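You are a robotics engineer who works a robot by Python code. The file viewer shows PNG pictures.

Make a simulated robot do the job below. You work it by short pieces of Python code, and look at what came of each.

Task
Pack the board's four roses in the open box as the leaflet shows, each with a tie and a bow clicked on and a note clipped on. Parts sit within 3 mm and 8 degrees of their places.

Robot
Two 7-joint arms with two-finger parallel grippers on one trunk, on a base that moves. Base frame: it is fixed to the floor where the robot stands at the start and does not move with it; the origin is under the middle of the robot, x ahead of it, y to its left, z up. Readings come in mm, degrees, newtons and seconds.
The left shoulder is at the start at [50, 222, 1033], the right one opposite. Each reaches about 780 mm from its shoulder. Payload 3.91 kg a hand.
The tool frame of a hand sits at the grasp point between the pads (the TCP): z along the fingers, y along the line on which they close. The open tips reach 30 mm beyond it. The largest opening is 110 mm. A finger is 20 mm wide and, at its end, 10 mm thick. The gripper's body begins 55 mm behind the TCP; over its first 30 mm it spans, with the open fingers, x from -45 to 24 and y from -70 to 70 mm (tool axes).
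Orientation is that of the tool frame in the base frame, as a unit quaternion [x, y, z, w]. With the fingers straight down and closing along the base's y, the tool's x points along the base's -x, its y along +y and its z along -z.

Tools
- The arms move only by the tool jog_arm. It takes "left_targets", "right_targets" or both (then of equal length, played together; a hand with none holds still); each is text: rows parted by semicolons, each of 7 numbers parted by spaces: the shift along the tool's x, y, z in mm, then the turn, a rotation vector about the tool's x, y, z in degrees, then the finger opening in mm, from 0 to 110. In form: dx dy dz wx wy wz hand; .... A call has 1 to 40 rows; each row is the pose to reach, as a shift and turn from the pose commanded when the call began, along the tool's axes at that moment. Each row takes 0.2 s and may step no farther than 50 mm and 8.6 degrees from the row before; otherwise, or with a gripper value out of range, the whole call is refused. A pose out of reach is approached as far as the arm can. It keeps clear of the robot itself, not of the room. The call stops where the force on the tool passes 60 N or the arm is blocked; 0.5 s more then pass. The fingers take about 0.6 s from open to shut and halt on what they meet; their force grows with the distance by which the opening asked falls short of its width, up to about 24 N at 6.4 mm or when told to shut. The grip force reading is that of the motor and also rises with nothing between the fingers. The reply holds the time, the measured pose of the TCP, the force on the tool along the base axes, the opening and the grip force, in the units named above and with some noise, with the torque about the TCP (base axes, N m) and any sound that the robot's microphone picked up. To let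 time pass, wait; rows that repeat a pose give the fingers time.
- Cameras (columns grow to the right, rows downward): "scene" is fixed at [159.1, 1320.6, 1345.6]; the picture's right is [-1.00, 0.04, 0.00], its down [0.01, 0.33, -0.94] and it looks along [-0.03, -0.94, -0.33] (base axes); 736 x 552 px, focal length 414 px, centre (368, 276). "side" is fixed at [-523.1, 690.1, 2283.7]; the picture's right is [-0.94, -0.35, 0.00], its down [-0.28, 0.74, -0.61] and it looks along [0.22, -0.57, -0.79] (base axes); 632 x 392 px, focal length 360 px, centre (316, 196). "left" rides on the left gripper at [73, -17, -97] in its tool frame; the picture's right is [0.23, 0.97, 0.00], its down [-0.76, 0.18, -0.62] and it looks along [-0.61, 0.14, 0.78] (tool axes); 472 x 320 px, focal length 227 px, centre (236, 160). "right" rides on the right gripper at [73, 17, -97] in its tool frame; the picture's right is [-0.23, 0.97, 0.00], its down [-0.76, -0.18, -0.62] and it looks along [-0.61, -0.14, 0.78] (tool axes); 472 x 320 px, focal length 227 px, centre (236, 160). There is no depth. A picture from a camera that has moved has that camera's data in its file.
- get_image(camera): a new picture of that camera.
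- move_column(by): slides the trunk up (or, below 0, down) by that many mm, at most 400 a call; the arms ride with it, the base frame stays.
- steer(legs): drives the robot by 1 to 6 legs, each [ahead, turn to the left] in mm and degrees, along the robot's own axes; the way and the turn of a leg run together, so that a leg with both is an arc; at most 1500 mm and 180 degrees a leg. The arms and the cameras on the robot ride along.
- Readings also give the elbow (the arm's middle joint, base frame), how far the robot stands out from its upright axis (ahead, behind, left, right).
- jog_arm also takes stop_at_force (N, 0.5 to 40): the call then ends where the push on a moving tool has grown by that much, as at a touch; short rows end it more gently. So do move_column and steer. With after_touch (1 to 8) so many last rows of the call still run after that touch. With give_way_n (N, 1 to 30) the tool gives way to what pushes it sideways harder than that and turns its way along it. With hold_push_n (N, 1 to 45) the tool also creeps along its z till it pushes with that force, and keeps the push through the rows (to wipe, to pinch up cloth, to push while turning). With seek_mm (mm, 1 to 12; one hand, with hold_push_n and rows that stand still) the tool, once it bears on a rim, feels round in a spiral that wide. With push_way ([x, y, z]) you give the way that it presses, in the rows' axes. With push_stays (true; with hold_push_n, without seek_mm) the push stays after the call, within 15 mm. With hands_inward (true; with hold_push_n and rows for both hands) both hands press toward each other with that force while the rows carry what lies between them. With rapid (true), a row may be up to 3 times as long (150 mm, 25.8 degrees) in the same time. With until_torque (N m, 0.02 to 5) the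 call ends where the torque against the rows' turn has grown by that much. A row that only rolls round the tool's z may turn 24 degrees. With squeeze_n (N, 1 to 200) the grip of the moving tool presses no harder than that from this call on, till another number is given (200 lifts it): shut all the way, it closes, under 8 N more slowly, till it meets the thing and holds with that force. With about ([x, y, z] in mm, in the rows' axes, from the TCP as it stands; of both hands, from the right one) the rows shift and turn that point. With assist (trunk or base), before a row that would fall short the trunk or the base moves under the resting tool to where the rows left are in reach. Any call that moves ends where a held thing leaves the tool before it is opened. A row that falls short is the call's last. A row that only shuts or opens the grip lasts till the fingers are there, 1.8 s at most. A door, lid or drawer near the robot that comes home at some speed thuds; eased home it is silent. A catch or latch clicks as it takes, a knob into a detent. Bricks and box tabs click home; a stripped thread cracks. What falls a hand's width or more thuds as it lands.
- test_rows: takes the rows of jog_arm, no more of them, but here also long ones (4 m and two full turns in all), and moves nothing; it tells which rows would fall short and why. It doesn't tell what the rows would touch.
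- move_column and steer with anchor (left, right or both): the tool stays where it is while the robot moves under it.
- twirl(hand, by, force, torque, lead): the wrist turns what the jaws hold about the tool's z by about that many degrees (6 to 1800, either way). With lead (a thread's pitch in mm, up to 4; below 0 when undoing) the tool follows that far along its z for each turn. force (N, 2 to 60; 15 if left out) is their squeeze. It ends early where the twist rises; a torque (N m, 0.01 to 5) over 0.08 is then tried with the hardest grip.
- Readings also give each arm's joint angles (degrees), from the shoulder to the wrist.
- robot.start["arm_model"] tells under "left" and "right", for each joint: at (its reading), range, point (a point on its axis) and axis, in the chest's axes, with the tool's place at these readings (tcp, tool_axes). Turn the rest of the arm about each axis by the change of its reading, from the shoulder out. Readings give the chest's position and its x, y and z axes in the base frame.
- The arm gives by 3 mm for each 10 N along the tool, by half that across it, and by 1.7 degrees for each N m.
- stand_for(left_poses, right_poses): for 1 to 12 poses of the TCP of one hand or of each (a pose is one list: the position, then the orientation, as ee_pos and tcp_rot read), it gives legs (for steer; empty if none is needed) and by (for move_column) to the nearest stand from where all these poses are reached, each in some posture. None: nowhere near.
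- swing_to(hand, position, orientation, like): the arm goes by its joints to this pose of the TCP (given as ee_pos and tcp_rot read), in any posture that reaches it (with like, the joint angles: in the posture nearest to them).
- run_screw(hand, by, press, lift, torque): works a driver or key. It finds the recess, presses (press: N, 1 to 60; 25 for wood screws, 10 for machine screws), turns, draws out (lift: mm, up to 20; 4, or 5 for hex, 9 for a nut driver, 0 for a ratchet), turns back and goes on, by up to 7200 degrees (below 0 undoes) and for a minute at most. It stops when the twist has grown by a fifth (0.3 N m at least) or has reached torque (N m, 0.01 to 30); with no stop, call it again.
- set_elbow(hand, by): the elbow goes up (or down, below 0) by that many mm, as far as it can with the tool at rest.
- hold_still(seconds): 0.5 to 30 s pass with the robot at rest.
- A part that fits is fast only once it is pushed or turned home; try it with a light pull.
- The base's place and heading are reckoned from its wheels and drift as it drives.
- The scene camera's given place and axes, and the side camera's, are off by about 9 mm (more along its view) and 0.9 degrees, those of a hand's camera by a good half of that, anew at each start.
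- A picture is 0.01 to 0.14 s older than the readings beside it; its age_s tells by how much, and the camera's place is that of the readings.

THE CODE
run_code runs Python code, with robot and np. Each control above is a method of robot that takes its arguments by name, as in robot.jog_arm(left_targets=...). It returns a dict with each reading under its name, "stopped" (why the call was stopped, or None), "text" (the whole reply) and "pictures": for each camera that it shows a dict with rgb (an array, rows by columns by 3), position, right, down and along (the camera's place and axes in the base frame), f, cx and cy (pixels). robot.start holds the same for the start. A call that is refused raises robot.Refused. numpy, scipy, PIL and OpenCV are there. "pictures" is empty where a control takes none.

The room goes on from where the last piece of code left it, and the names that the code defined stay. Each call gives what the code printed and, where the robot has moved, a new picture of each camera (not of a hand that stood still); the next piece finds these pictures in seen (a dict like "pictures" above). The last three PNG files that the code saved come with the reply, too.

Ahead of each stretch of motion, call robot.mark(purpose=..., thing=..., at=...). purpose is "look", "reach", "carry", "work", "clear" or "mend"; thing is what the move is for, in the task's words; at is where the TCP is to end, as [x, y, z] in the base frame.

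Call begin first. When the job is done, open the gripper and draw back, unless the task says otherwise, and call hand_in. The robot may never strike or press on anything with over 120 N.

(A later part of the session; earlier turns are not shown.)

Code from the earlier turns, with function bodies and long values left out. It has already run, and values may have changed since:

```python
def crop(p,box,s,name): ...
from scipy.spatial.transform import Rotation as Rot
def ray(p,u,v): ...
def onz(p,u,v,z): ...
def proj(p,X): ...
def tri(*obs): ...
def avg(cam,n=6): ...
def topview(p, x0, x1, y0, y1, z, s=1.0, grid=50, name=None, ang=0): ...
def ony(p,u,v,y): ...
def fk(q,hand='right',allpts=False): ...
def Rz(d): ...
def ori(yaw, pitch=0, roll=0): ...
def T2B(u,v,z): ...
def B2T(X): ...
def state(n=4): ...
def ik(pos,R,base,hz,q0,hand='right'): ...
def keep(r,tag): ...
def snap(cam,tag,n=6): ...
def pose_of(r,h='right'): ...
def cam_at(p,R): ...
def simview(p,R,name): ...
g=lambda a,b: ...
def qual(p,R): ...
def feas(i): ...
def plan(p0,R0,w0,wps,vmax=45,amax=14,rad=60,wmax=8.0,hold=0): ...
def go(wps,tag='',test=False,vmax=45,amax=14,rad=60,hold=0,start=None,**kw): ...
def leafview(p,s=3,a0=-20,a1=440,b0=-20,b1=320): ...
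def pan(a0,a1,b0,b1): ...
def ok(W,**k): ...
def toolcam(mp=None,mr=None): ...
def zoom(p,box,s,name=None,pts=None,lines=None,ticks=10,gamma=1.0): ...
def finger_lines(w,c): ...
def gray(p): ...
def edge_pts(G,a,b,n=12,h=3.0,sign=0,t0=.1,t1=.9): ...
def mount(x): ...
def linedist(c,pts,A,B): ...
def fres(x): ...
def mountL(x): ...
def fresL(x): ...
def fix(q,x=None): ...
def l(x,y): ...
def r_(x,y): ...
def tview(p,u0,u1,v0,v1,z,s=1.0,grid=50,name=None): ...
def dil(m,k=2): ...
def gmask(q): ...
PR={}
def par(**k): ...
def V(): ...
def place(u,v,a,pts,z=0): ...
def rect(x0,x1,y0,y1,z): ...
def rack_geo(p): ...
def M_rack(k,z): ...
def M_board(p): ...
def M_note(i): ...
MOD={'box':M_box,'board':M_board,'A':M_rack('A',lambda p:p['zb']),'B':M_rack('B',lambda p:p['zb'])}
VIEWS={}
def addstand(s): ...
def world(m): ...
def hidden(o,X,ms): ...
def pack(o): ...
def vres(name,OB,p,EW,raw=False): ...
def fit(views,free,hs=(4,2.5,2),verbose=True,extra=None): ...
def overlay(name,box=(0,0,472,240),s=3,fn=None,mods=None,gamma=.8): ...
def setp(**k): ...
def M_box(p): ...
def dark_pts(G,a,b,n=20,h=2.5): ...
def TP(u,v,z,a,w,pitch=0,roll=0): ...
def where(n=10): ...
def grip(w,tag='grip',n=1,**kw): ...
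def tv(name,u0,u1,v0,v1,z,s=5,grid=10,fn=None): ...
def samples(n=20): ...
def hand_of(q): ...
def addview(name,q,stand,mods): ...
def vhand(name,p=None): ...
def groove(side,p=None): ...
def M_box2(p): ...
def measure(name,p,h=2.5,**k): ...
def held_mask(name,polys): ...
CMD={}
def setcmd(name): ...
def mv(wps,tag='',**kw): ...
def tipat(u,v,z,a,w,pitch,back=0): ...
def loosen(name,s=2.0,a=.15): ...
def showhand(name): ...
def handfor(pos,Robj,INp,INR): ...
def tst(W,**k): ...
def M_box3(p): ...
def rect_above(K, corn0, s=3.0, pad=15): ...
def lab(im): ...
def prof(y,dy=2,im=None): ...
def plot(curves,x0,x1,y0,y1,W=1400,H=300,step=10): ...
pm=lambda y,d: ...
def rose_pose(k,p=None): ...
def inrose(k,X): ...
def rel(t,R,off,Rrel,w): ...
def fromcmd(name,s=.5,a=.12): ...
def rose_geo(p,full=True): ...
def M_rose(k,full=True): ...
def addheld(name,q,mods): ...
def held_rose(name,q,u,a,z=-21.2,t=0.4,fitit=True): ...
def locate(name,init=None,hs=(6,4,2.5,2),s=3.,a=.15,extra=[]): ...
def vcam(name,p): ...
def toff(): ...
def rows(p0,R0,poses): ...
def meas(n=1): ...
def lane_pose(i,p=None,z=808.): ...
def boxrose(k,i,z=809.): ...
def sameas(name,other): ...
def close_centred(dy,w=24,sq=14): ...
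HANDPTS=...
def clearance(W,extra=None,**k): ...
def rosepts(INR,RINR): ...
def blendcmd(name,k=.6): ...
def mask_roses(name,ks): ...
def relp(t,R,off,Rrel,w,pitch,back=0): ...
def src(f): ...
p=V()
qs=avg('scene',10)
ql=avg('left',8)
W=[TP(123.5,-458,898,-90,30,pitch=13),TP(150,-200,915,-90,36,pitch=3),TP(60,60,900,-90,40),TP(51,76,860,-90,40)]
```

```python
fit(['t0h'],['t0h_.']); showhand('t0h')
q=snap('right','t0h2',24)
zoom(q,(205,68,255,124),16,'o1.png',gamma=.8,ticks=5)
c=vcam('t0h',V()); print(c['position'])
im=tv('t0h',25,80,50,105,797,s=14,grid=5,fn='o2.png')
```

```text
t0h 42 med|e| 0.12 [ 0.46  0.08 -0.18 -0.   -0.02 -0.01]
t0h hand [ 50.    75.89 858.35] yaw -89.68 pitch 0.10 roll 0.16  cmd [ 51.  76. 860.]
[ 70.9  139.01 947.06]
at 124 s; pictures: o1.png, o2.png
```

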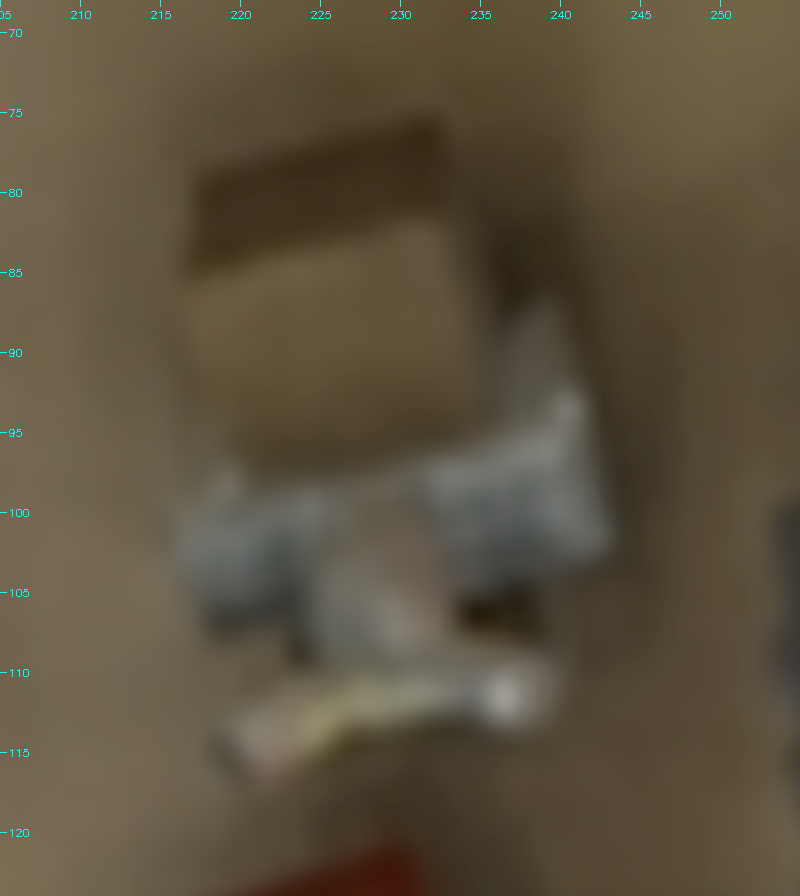

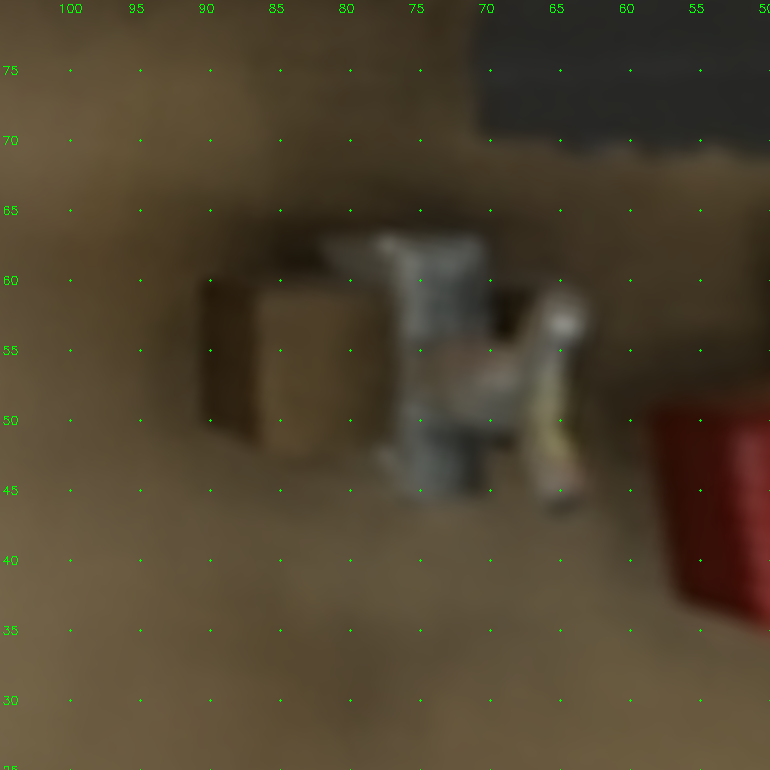

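```python
print(HANDPTS)
hp_,R_=vhand('t0h'); c=vcam('t0h',V())
def toolplane(name,uv,axis,val):
    hp_,R_=vhand(name); c=vcam(name,V()); o=R_.T@(c['position']-hp_); out=[]
    for u_,v_ in uv:
        d=R_.T@(c['along']+c['right']*(u_-c['cx'])/c['f']+c['down']*(v_-c['cy'])/c['f']); out.append(o+d*(val-o[axis])/d[axis])
    return np.array(out)
print(toolplane('t0h',[(253.5,99),(268,97),(272,101),(277.5,120),(288,120),(295,141),(311,180),(264,180)],0,10))
print(toolplane('t0h',[(277.5,120),(288,120),(295,141),(311,180)],0,7))
a=tv('t0h',75,145,55,125,805,s=11,grid=5,fn='o1.png')
zoom(q,(262,25,366,120),10,'o2.png',gamma=.8,ticks=10)
```

```text
[[ -45.  -70.  -55.]
 [ -45.   70.  -55.]
 [  24.  -70.  -55.]
 [  24.   70.  -55.]
 [  95.   -5. -115.]
 [  95.   -5.  -75.]
 [  95.   45. -115.]
 [  95.   45.  -75.]
 [ -10.  -25.   30.]
 [ -10.   25.   30.]
 [  10.  -25.   30.]
 [  10.   25.   30.]]
[[ 10.    20.56  28.97]
 [ 10.    28.36  27.36]
 [ 10.    29.71  21.56]
 [ 10.    29.42   1.57]
 [ 10.    33.75  -0.31]
 [ 10.    33.29 -16.61]
 [ 10.    33.55 -38.21]
 [ 10.    19.29 -34.59]]
[[  7.    29.87   6.69]
 [  7.    34.45   4.72]
 [  7.    33.96 -12.51]
 [  7.    34.24 -35.34]]
at 124 s; pictures: o1.png, o2.png
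```

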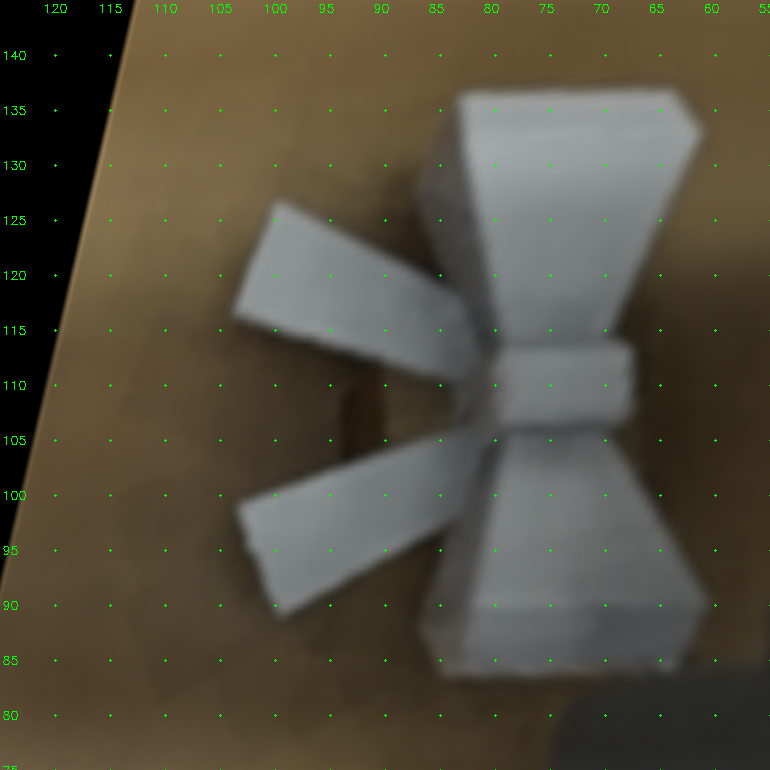

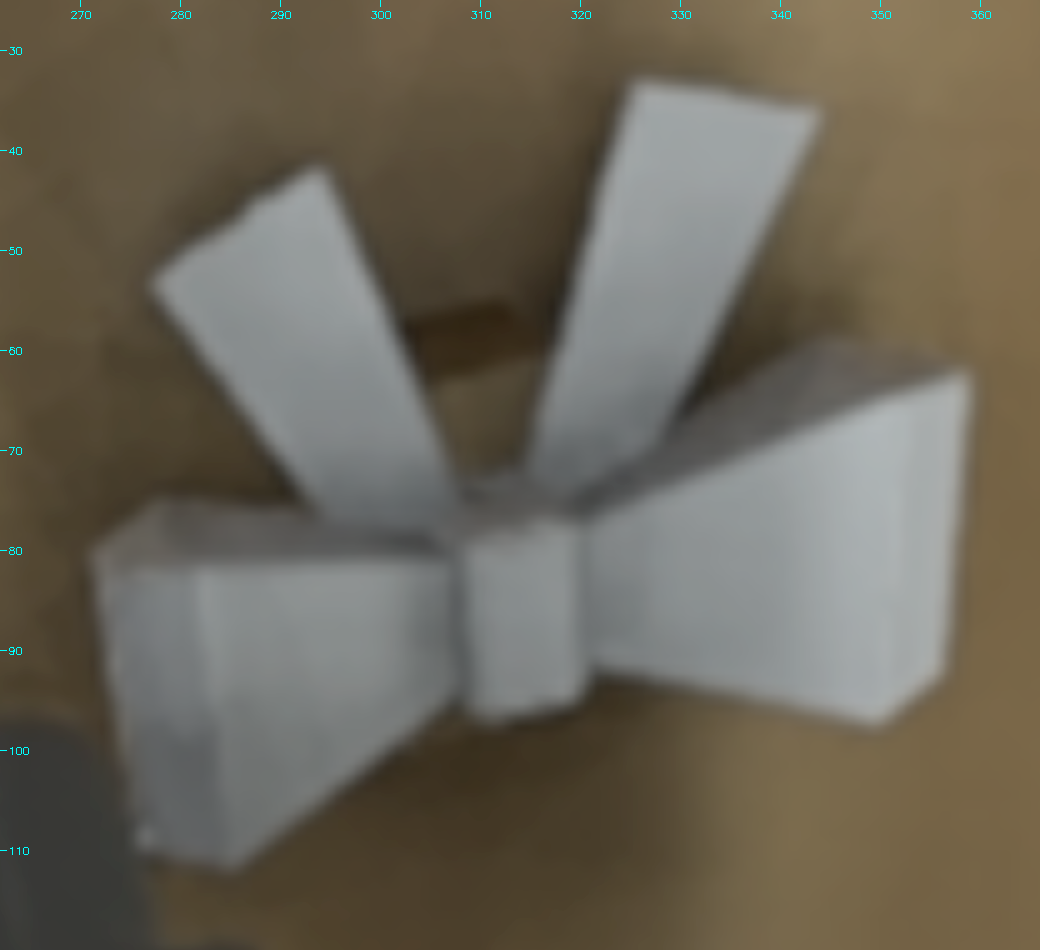

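```python
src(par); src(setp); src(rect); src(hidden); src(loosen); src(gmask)
par(tw=(9.25,.5),twi=(6.2,.5),td=(2.5,.5),th=(15.3,1),tth=(3,.5),tph=(16,1),bw=(5.75,.4),bl=(12,1),bh=(12.3,1)) if not any(k in PR for k in['tw','twi','td','th','tth','tph','bw','bl','bh']) else print('name clash',[k for k in['tw','twi','td','th','tth','tph','bw','bl','bh'] if k in PR])
print([k for k in PR if '_' not in k])
```

```text
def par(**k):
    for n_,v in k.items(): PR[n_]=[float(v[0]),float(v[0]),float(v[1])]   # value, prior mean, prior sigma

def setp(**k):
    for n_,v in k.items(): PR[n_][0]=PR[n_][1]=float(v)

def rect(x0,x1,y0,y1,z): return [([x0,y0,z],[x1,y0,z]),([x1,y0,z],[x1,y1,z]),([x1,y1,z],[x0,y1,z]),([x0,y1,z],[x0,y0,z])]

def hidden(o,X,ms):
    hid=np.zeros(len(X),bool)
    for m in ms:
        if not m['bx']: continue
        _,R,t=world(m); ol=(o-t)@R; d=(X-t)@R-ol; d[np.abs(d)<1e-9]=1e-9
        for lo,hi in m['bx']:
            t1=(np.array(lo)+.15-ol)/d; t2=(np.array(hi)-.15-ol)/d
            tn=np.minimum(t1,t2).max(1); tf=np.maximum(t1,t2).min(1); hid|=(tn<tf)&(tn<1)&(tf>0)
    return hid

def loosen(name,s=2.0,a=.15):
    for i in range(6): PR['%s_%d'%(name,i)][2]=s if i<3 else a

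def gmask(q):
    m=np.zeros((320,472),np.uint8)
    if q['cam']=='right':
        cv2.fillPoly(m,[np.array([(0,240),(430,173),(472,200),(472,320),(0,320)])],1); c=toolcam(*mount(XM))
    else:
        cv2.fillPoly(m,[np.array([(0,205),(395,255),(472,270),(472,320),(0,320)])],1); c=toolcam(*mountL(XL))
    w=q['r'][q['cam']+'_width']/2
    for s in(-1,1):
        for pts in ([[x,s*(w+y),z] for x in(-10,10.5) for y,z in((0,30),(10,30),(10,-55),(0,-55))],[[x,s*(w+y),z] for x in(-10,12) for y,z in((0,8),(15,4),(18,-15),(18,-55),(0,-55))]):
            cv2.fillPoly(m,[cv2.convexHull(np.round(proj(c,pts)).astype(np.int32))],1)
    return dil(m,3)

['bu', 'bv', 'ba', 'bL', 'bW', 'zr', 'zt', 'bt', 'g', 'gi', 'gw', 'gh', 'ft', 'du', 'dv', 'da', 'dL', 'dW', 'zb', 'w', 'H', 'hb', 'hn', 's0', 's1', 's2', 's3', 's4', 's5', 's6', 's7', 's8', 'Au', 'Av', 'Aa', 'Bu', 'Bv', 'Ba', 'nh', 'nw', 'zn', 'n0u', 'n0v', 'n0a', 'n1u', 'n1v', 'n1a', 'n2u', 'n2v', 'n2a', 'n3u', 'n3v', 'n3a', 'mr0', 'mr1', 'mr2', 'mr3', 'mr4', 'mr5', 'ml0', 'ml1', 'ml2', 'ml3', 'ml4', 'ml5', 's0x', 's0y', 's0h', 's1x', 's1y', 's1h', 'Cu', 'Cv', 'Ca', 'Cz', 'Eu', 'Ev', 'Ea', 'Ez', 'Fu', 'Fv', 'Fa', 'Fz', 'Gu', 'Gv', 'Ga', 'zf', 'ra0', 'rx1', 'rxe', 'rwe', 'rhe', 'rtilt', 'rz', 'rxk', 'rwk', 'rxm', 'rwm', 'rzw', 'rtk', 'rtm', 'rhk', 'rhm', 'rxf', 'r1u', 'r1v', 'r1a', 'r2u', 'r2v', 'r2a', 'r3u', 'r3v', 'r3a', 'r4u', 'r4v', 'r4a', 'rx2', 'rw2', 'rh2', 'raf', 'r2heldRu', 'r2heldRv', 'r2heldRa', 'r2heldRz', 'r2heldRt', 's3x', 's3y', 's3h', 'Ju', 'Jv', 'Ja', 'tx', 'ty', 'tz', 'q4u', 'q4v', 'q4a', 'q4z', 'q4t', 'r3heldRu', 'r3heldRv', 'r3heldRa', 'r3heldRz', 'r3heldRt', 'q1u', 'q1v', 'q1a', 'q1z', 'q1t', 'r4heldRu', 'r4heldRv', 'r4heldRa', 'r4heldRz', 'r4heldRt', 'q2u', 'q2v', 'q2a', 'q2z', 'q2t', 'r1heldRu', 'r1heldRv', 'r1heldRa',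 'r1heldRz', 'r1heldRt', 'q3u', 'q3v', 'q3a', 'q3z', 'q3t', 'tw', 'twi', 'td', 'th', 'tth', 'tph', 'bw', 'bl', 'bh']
at 124 s; pictures: none, as the robot has not moved
```

```python
def M_tie(k,full=False):
    def f(p):
        d,w,wi,h,t=p['td'],p['tw'],p['twi'],p['th'],p['tth']; ed=[];side=[]
        for s in(-1,1):
            ed+=[([s*d,-w,0],[s*d,-4.5,0]),([s*d,4.5,0],[s*d,w,0])]; side+=[np.array([-s,0,0.])]*2      # far top edges (outline)
            ed+=[([s*d,-wi,-t],[s*d,wi,-t])]; side+=[np.array([s,0,0.])]                                    # near lower edge
            ed+=[([-d,s*w,0],[d,s*w,0])]; side+=[None]
            for sy in(-1,1): ed+=[([s*d,sy*w,0],[s*d,sy*w,-h])]; side+=[np.array([s,0,0.])]
        if full:
            ph=p['tph']; ed+=[([0,0,0],[0,0,ph]),([0,-6,ph+1],[0,0,ph-2]),([0,6,ph+1],[0,0,ph-2])]; side+=[None]*3
            for s in(-1,1):
                for sy in(-1,1): ed+=[([s*d,sy*wi,-t],[s*d,sy*wi,-h]),([s*d,sy*wi,-h],[s*d,sy*w,-h])]; side+=[None]*2
        return dict(pose=(p[k+'u'],p[k+'v'],p[k+'a'],p.get(k+'z',p['zb']+p['th']),Rot.from_euler('YX',[p.get(k+'t',0),p.get(k+'r',0)],degrees=True).as_matrix()),ed=ed,bx=[],side=side)
    return f
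def M_bar(k):
    def f(p):
        l,w,h=p['bl'],p['bw'],p['bh']; ed=[];side=[]
        for s in(-1,1):
            ed+=[([s*l,-w,h],[s*l,w,h]),([s*l,-w,0],[s*l,w,0])]; side+=[np.array([s,0,0.])]*2
            for sy in(-1,1): ed+=[([s*l,sy*w,h],[s*4,sy*w,h]),([s*l,sy*w,h],[s*l,sy*w,0])]; side+=[np.array([s,0,0.])]*2
        return dict(pose=(p[k+'u'],p[k+'v'],p[k+'a'],p['zb']),ed=ed,bx=[],side=side)
    return f
def ovs(name,box,s,fn,mods,gamma=.8):
    """overlay with the side rule"""
    p=V(); c=vcam(name,p); L_=[]
    for k in mods:
        m=MOD[k](p); Ew,R,t=world(m)
        for j,(A,B) in enumerate(Ew):
            sd_=m.get('side',[None]*999)[j]
            if sd_ is not None and (c['position']-(A+B)/2)@(R@sd_)<0: continue
            X=A+(B-A)*np.linspace(0,1,9)[:,None]
            if ((X-c['position'])@c['along']).min()<15: continue
            uv=np.clip(proj(c,X),-3000,3000); L_+=[uv[i:i+2] for i in range(0,8,2)]+[uv[7:9]]
    return zoom(c,box,s,fn,lines=L_,ticks=10,gamma=gamma)
for i,v_ in enumerate([74.3,141,207,273]):
    par(**{'t%du'%i:(54,3),'t%dv'%i:(v_,3),'t%da'%i:(90,1.5),'k%du'%i:(54,3),'k%dv'%i:(v_,3),'k%da'%i:(90,1)})
    MOD['t%d'%i]=M_tie('t%d'%i); MOD['t%dF'%i]=M_tie('t%d'%i,True); MOD['k%d'%i]=M_bar('k%d'%i)
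VIEWS['t0h']['q']=dict(VIEWS['t0h']['q'],rgb=q['rgb']); VIEWS['t0h']['G']=q['rgb'].astype(np.float32)
VIEWS['t0h']['mods']=['board','t0','k0']
fit(['t0h'],['t0[uv]','k0[uv]','bh','bw','tw','td','t0h_.'],hs=(2,1.5))
ovs('t0h',(205,68,255,124),16,'o1.png',['t0F','k0'])
```

```text
tw=9.20(0.19) td=2.37(0.12) bw=6.00(0.16) bh=12.71(0.49) t0u=53.84(0.28) t0v=74.00(0.59) k0u=54.03(0.27) k0v=74.66(0.58)
  t0h 61 med|e| 0.07 [ 0.45  0.08 -0.2  -0.   -0.02 -0.02]
at 124 s; pictures: o1.png
```

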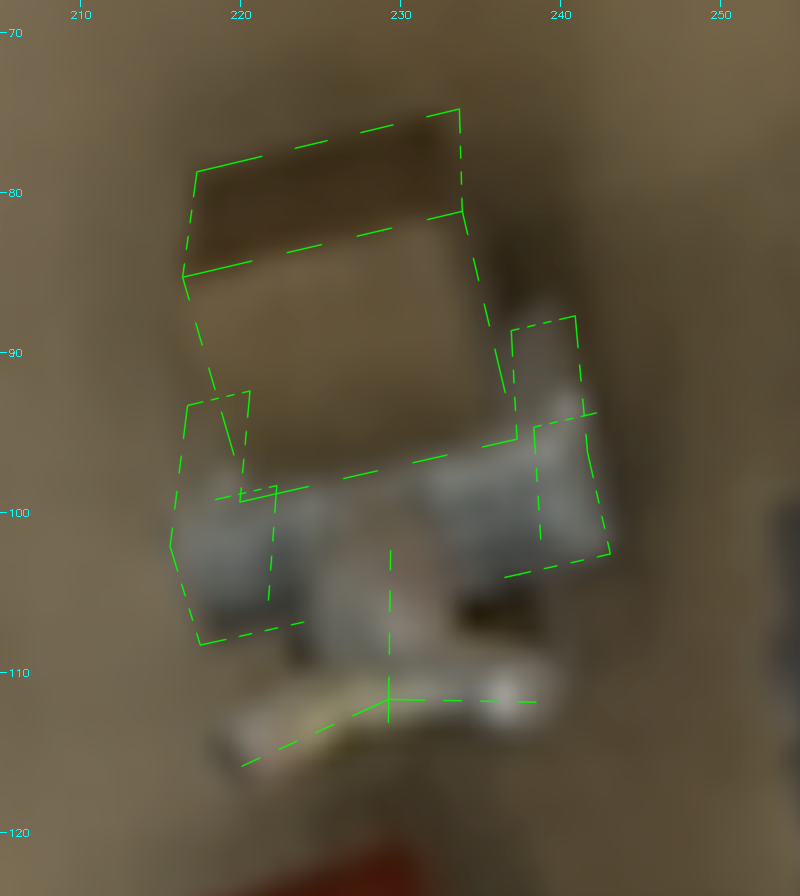

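```python
blendcmd('t0h')
Gt=TP(53.9,74.3,821.3,-90,28)
robot.mark(purpose='reach',thing='first tie',at=[float(x) for x in Gt[0]])
r=mv([Gt],'down t0',vmax=16,amax=8)
q=snap('right','t0g',20); addview('t0g',q,'s3',['board','t0','k0'])
ovs('t0g',(180,70,280,160),10,'o1.png',['t0F','k0'],gamma=.65)
```

```text
down t0 | stopped: None | t 125.9
  R [439.3, 146.3, 821.8] [0.647, 0.762, -0.001, 0.0] F [1.0, -0.1, -0.2] T [0.01, 0.0, -0.01] w 28.7 g 0.1 q [80.1, 35.9, -94.0, 116.4, -101.5, 85.0, 22.6]
   ["right joints allow a turn about the tool's z of: [150.0, -190.0]", 'stops so far: 1']
   at u,v,z [ 53.87  74.68 822.09] yaw -89.96 pitch 0.10 roll -0.04
at 126 s; pictures: scene, right, side, o1.png
```

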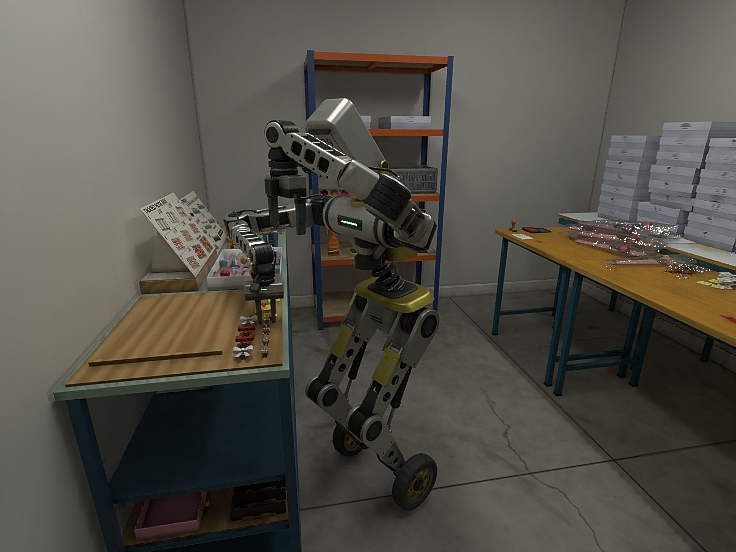

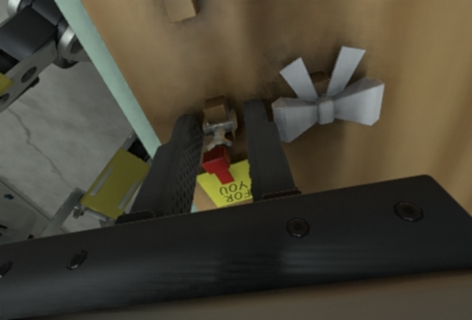

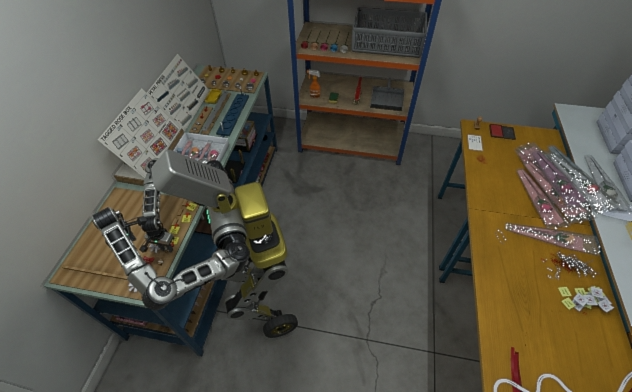

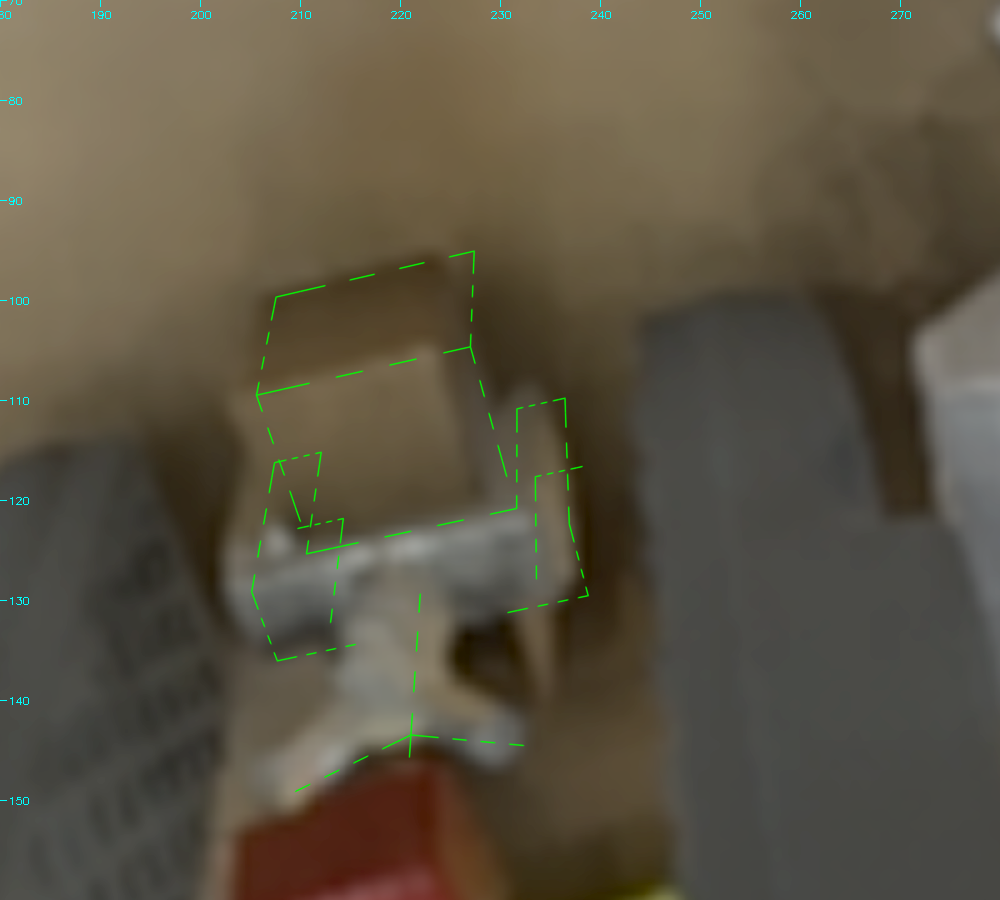

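```python
setp(bw=5.5); PR['t0g_0'][0]=1.0; loosen('t0g',1.0,.08)
for n in('t0h','t0g'): VIEWS[n]['mods']=['board','t0','k0','n3']
fit(['t0h','t0g'],['t0[uv]','k0[uv]','n3[uva]','bh','bw','tw','td','th','tth','t0[hg]_.'],hs=(2,1.5,1.5))
hp_,R_=showhand('t0g'); tt,Rt=rose_pose('t0'); print('tie in hand',R_.T@(tt-hp_))
ovs('t0g',(180,70,280,160),10,'o1.png',['t0F','k0'],gamma=.65)
```

```text
n3u=47.28(0.20) n3v=19.00(0.58) n3a=-80.01(0.59) tw=9.77(0.16) td=2.37(0.14) th=15.88(0.84) tth=2.65(0.46) bw=5.68(0.12) bh=13.01(0.32) t0u=53.59(0.27) t0v=74.20(0.65) k0u=53.23(0.22) k0v=74.74(0.50)
  t0h 72 med|e| 0.15 [ 0.56  0.27  0.31 -0.02 -0.03  0.  ]
  t0g 67 med|e| 0.15 [ 0.67 -0.6  -0.82 -0.01  0.   -0.03]
t0g hand [ 54.43  73.98 821.27] yaw -89.99 pitch 0.11 roll -0.05  cmd [ 53.9  74.3 821.3]
tie in hand [ 0.26 -0.83 20.93]
at 126 s; pictures: o1.png
```

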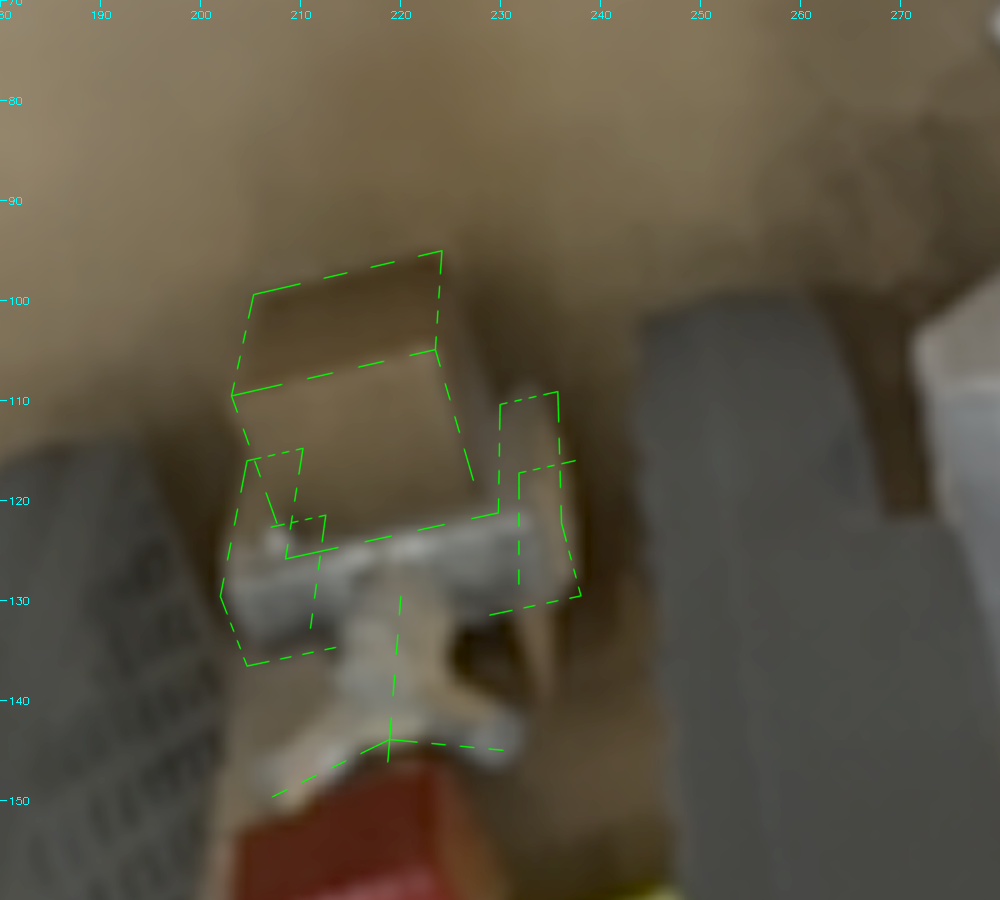

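```python
r=close_centred(-0.85,w=26,sq=22)
q=snap('right','t0c',20); addview('t0c',q,'s3',['board','t0','k0','n3'])
ovs('t0c',(180,70,280,160),10,'o1.png',[],gamma=.65); print(r['text'])
```

```text
grip | stopped: None | t 127.1
  R [439.3, 146.3, 821.8] [0.647, 0.762, -0.001, 0.0] F [0.0, 1.0, 0.1] T [0.03, 0.0, -0.02] w 17.2 g 23.8 q [80.1, 35.9, -94.0, 116.4, -101.5, 85.0, 22.6]
clock: 127.1
left_ee_pos: [327.1, 321.2, 1151.1]
left_tcp_rot: [-0.347, 0.938, 0.0, 0.0]
left_wrist_force: [-0.7, 0.5, 0.6]
left_mean force: [0.04, 0.27, 0.23]
left_wrist_torque: [0.0, -0.01, -0.02]
left_width: 110.1
left_grip_force: 0.1
left_joint angles: [117.5, 27.8, -76.9, 90.3, -63.3, 114.1, -108.7]
left_elbow: [95.7, 439.4, 1216.5]
right_ee_pos: [439.3, 146.3, 821.8]
right_tcp_rot: [0.647, 0.762, -0.001, 0.0]
right_wrist_force: [0.0, 1.0, 0.1]
right_mean force: [0.3, 0.02, -0.39]
right_wrist_torque: [0.03, 0.0, -0.02]
right_width: 17.2
right_grip_force: 23.8
right_joint angles: [80.1, 35.9, -94.0, 116.4, -101.5, 85.0, 22.6]
right_elbow: [572.6, -106.1, 1040.7]
right joints allow a turn about the tool's z of: [150.0, -190.0]
trunk travel left (down, up): [-330.0, 152.0]
robot x, y, heading: [101.9, -16.0, 40.4]
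stands out: [440.0, 293.0, 411.0, 439.0]
chest position: [99.8, -11.6, 1087.1]
chest axes: [[0.7608, 0.649, 0.0], [-0.649, 0.7608, 0.0], [0.0, 0.0, 1.0]]
stops so far: 1
at 127 s; pictures: scene, right, side, o1.png
```

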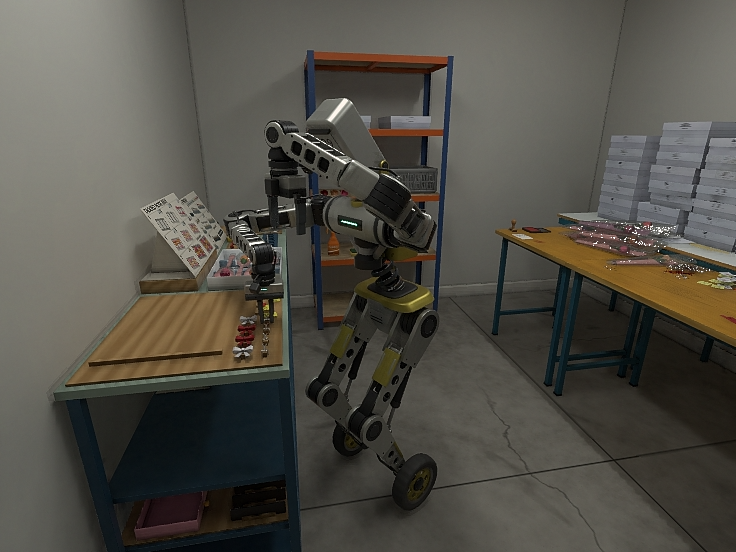

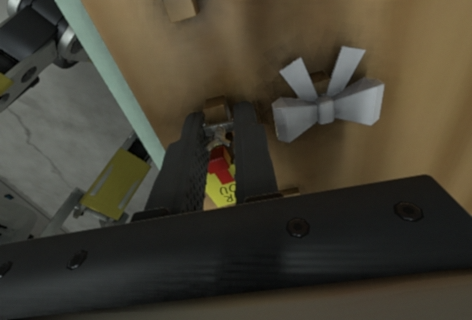

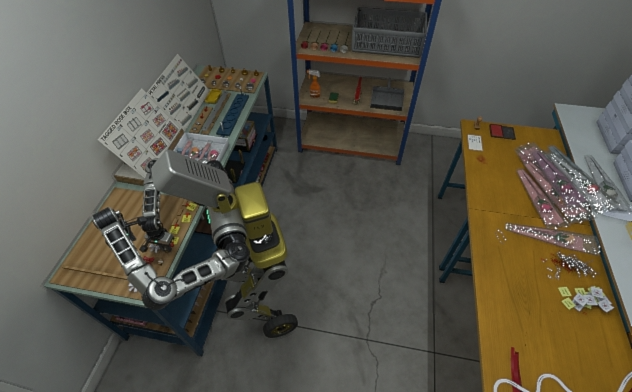

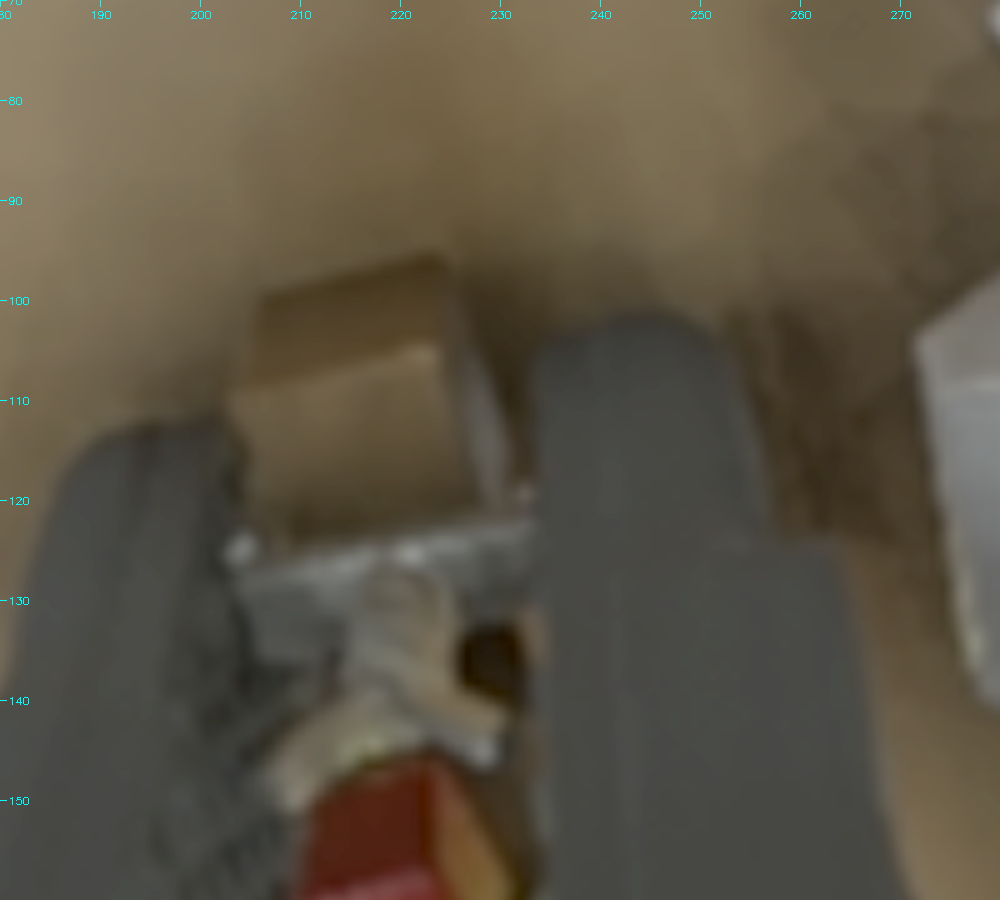

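```python
TIN=np.array([0.2,0,21.0])
def seat(k,x,dz):
    t,R=rose_pose(k); a=np.degrees(np.arctan2(R[1,0],R[0,0])); return np.array([*(t+Rz(a)@[x,0,0])[:2],809+dz]),a
s_,a_=seat('q1',13.2,8.6); print(s_,a_)
here=B2T(CMD['p'])
W=[TP(here[0],here[1],875,-90,0),TP(150,-170,905,-90,0),TP(s_[0]-.6,s_[1],905,-90,0),TP(s_[0]-.6,s_[1]-TIN[0],s_[2]+TIN[2]+22,-90,0)]
print(clearance(W))
if tst(W,rad=35):
    robot.mark(purpose='carry',thing='first tie',at=[float(x) for x in T2B(s_[0],s_[1],s_[2]+TIN[2])])
    r=mv(W,'carry t0',rad=35)
    q=snap('right','a1h',20); addview('a1h',q,'s3',['box','G','J']); mask_roses('a1h',['q1','q2','q3','q4'])
    overlay('a1h',(0,0,472,240),3,fn='o1.png',mods=['box','G','J','q1F','q2F','q3F']); zoom(q,(180,70,280,160),10,'o2.png',gamma=.7)
```

```text
[ 239.14 -470.26  817.6 ] -90.13281948185991
32.45302234451905
19 every row is in reach
carry t0 | stopped: None | t 131.4
  R [707.9, -362.9, 860.7] [0.647, 0.762, -0.001, 0.0] F [-0.6, 0.0, 0.2] T [0.0, -0.01, 0.03] w 17.2 g 23.6 q [83.4, 105.3, -92.9, 78.7, -86.6, 81.3, -85.6]
   ["right joints allow a turn about the tool's z of: [250.0, -80.0]", 'stops so far: 1']
   at u,v,z [ 237.28 -470.92  860.94] yaw -89.94 pitch 0.08 roll -0.04
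at 131 s; pictures: scene, right, side, o1.png, o2.png
```

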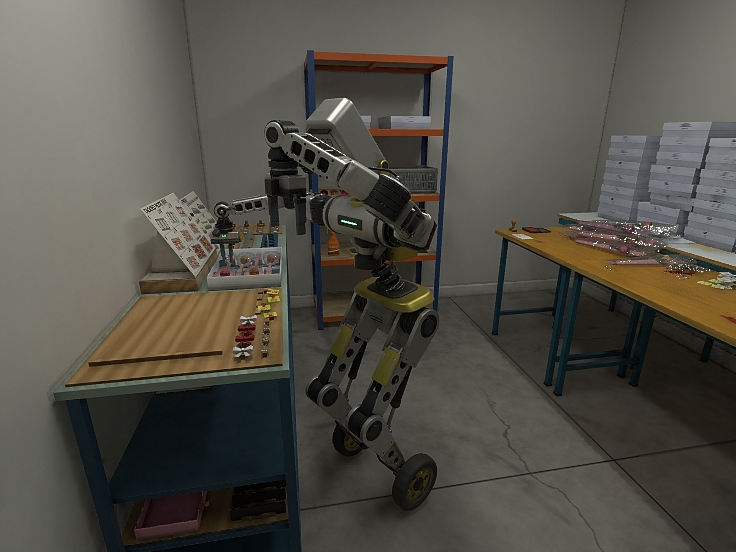

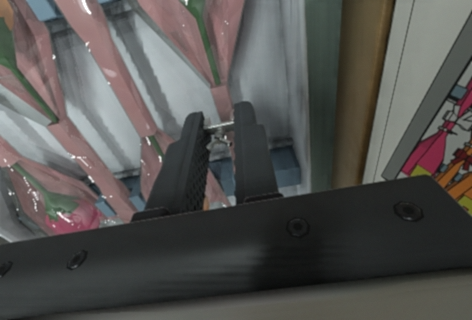

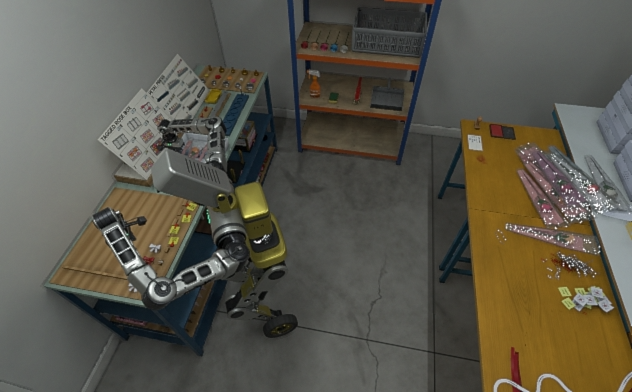

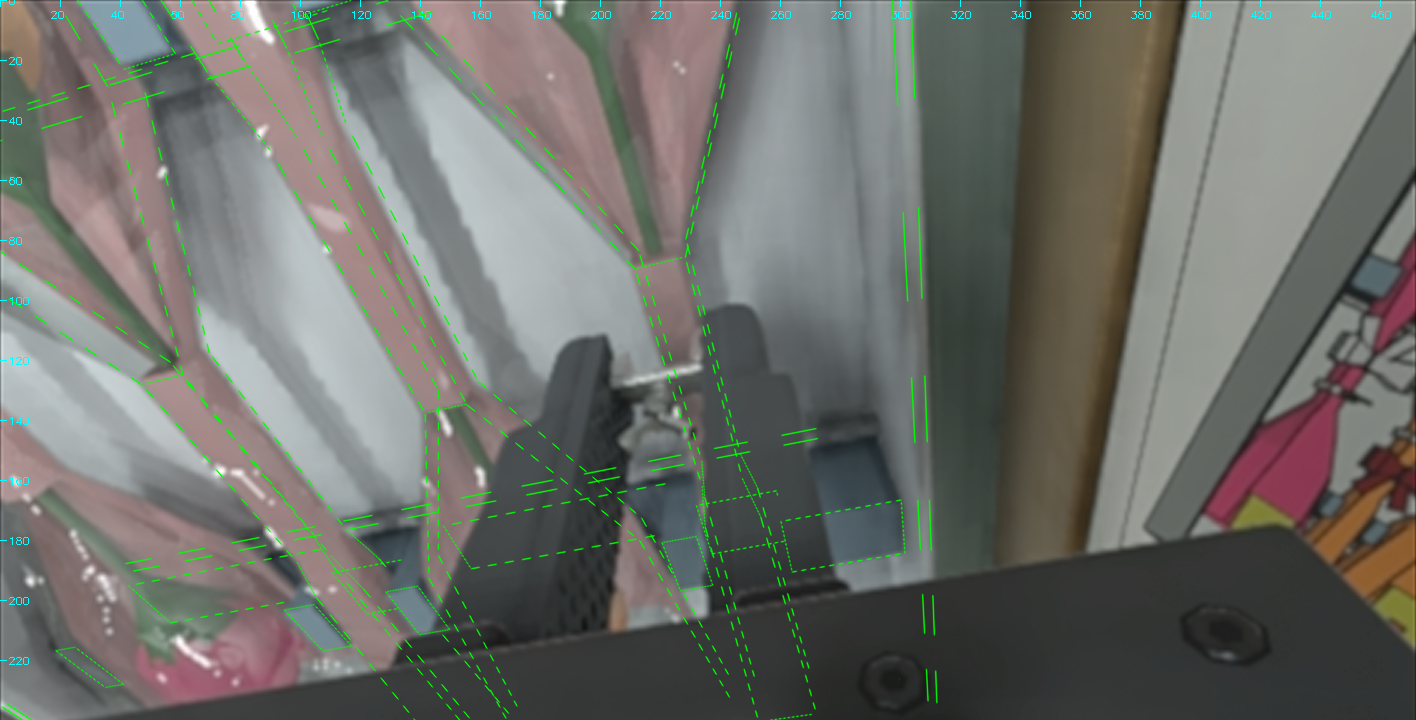

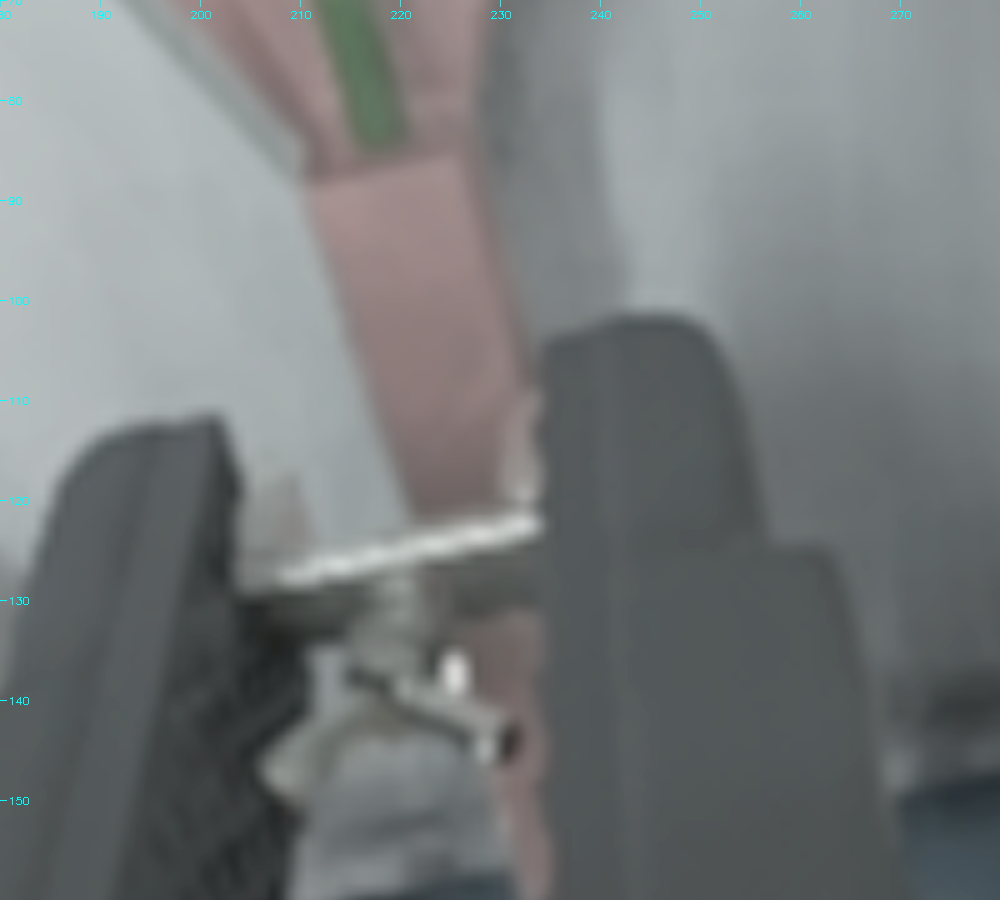

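```python
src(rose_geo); print({k:round(PR[k][0],2) for k in ['ra0','rx1','rxe','rwe','rhe','rzw','raf','rxf','rxm','rwm','rtm','rhm','rxk','rwk','rtk','rhk']})
OB=locate('a1h')
```

```text
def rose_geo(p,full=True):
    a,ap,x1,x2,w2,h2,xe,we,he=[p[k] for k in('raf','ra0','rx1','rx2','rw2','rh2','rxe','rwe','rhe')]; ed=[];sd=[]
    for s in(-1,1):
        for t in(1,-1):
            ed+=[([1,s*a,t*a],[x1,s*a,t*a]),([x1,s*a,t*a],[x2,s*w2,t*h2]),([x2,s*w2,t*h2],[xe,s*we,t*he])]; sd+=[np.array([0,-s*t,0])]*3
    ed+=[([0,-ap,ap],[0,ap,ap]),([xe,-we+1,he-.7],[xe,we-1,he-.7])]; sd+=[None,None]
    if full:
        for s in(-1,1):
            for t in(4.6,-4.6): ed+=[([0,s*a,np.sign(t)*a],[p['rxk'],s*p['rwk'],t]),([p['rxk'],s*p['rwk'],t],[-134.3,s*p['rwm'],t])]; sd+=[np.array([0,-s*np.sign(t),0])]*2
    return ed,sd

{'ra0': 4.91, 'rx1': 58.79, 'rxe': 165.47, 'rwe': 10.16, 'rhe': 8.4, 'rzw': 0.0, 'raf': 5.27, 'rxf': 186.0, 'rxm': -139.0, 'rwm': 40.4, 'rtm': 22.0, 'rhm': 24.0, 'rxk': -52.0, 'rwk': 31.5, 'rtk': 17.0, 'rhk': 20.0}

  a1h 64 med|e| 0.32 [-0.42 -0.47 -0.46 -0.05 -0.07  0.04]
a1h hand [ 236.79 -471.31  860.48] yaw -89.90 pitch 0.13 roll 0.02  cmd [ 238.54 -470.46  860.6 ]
at 131 s; pictures: none, as the robot has not moved
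```

```python
par(pw=(4.9,.3))
def M_neck(k,x0=1.5,x1=50):
    def f(p):
        a=p['pw']; ed=[];sd=[]
        for s in(-1,1):
            for t in(1,-1): ed+=[([x0,s*a,t*a],[x1,s*a,t*a])]; sd+=[np.array([0,-s*t,0])]
        ed+=[([0,-4.3,p['ra0']],[0,4.3,p['ra0']])]; sd+=[None]
        return dict(pose=(p[k+'u'],p[k+'v'],p[k+'a'],p[k+'z']),ed=ed,bx=[],side=sd)
    return f
for i in(1,2,3,4): MOD['N%d'%i]=M_neck('q%d'%i); PR['q%dt'%i][0]=0
def dup(name,new,mods,polys=[]):
    """the same picture with another mask and other models, sharing the pose error"""
    v=dict(VIEWS[name]); v['mods']=mods; v['mask']=gmask(v['q']); VIEWS[new]=v; v['same']=name; held_mask(new,polys)
_vcam=vcam
def vcam(name,p): return _vcam(VIEWS[name].get('same',name),p)
_fit=fit
TIEMASK=[[(200,116),(213,112),(215,121),(228,117),(229,105),(238,105),(238,155),(200,155)]]
def neckview(name,mods,polys=[]):
    dup(name,name+'N',mods,polys)
    for i in range(6): par(**{'%sN_%d'%(name,i):(0,1)})
held_mask('a1h',TIEMASK)
neckview('a1h',['N1','N2','N3'],TIEMASK)
HM=[[(45,0),(256,0),(232,105),(232,215),(205,215),(195,120)]]
for n in('l3h','l3m','l3s'): neckview(n,['N1','N2','N4'],HM)
neckview('l3o',['N1','N2','N3','N4'])
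for n in('l2o',): neckview(n,['N1','N2','N4'])
neckview('l1o',['N1']); neckview('l4o',['N4'])
vs=['a1h','l3h','l3m','l3s']; vn=[n+'N' for n in vs+['l3o','l2o','l1o','l4o']]
for i in(1,2,3,4): PR['q%dz'%i]=[809,809,.7]
OB=fit(vs+vn,['q[1-4][uvaz]','pw','a1h_.','l3[hm]_.'],hs=(2.5,1.8,1.5))
hp_,R_=showhand('a1h')
overlay('a1h',(0,0,330,240),4,fn='o1.png',mods=['box','G','J','N1','N2','N3'])
```

```text
q4u=64.11(0.15) q4v=-479.13(0.21) q4a=89.71(0.22) q4z=808.84(0.13) q1u=238.43(0.10) q1v=-456.59(0.11) q1a=-90.75(0.22) q1z=809.08(0.10) q2u=180.32(0.12) q2v=-479.22(0.17) q2a=89.20(0.21) q2z=809.27(0.14) q3u=123.69(0.21) q3v=-456.00(0.29) q3a=-90.18(0.41) q3z=809.14(0.33) pw=5.21(0.02)
  a1h 61 med|e| 0.39 [-0.16 -0.74 -1.15 -0.1  -0.09  0.06]
  l3h 137 med|e| 0.20 [ 0.3  -0.57  0.37  0.1   0.17  0.02]
  l3m 82 med|e| 0.13 [ 0.21  0.12 -0.15 -0.02  0.1   0.07]
  l3s 67 med|e| 0.17 [-0.41  1.14 -0.56  0.12  0.06 -0.01]
  a1hN 80 med|e| 0.18 [0. 0. 0. 0. 0. 0.]
  l3hN 60 med|e| 0.41 [0. 0. 0. 0. 0. 0.]
  l3mN 128 med|e| 0.32 [0. 0. 0. 0. 0. 0.]
  l3sN 126 med|e| 0.27 [0. 0. 0. 0. 0. 0.]
  l3oN 150 med|e| 0.26 [0. 0. 0. 0. 0. 0.]
  l2oN 112 med|e| 0.32 [0. 0. 0. 0. 0. 0.]
  l1oN 37 med|e| 0.17 [0. 0. 0. 0. 0. 0.]
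  l4oN 41 med|e| 0.20 [0. 0. 0. 0. 0. 0.]
a1h hand [ 237.01 -471.62  859.79] yaw -89.88 pitch 0.20 roll 0.03  cmd [ 238.54 -470.46  860.6 ]
at 131 s; pictures: o1.png
```

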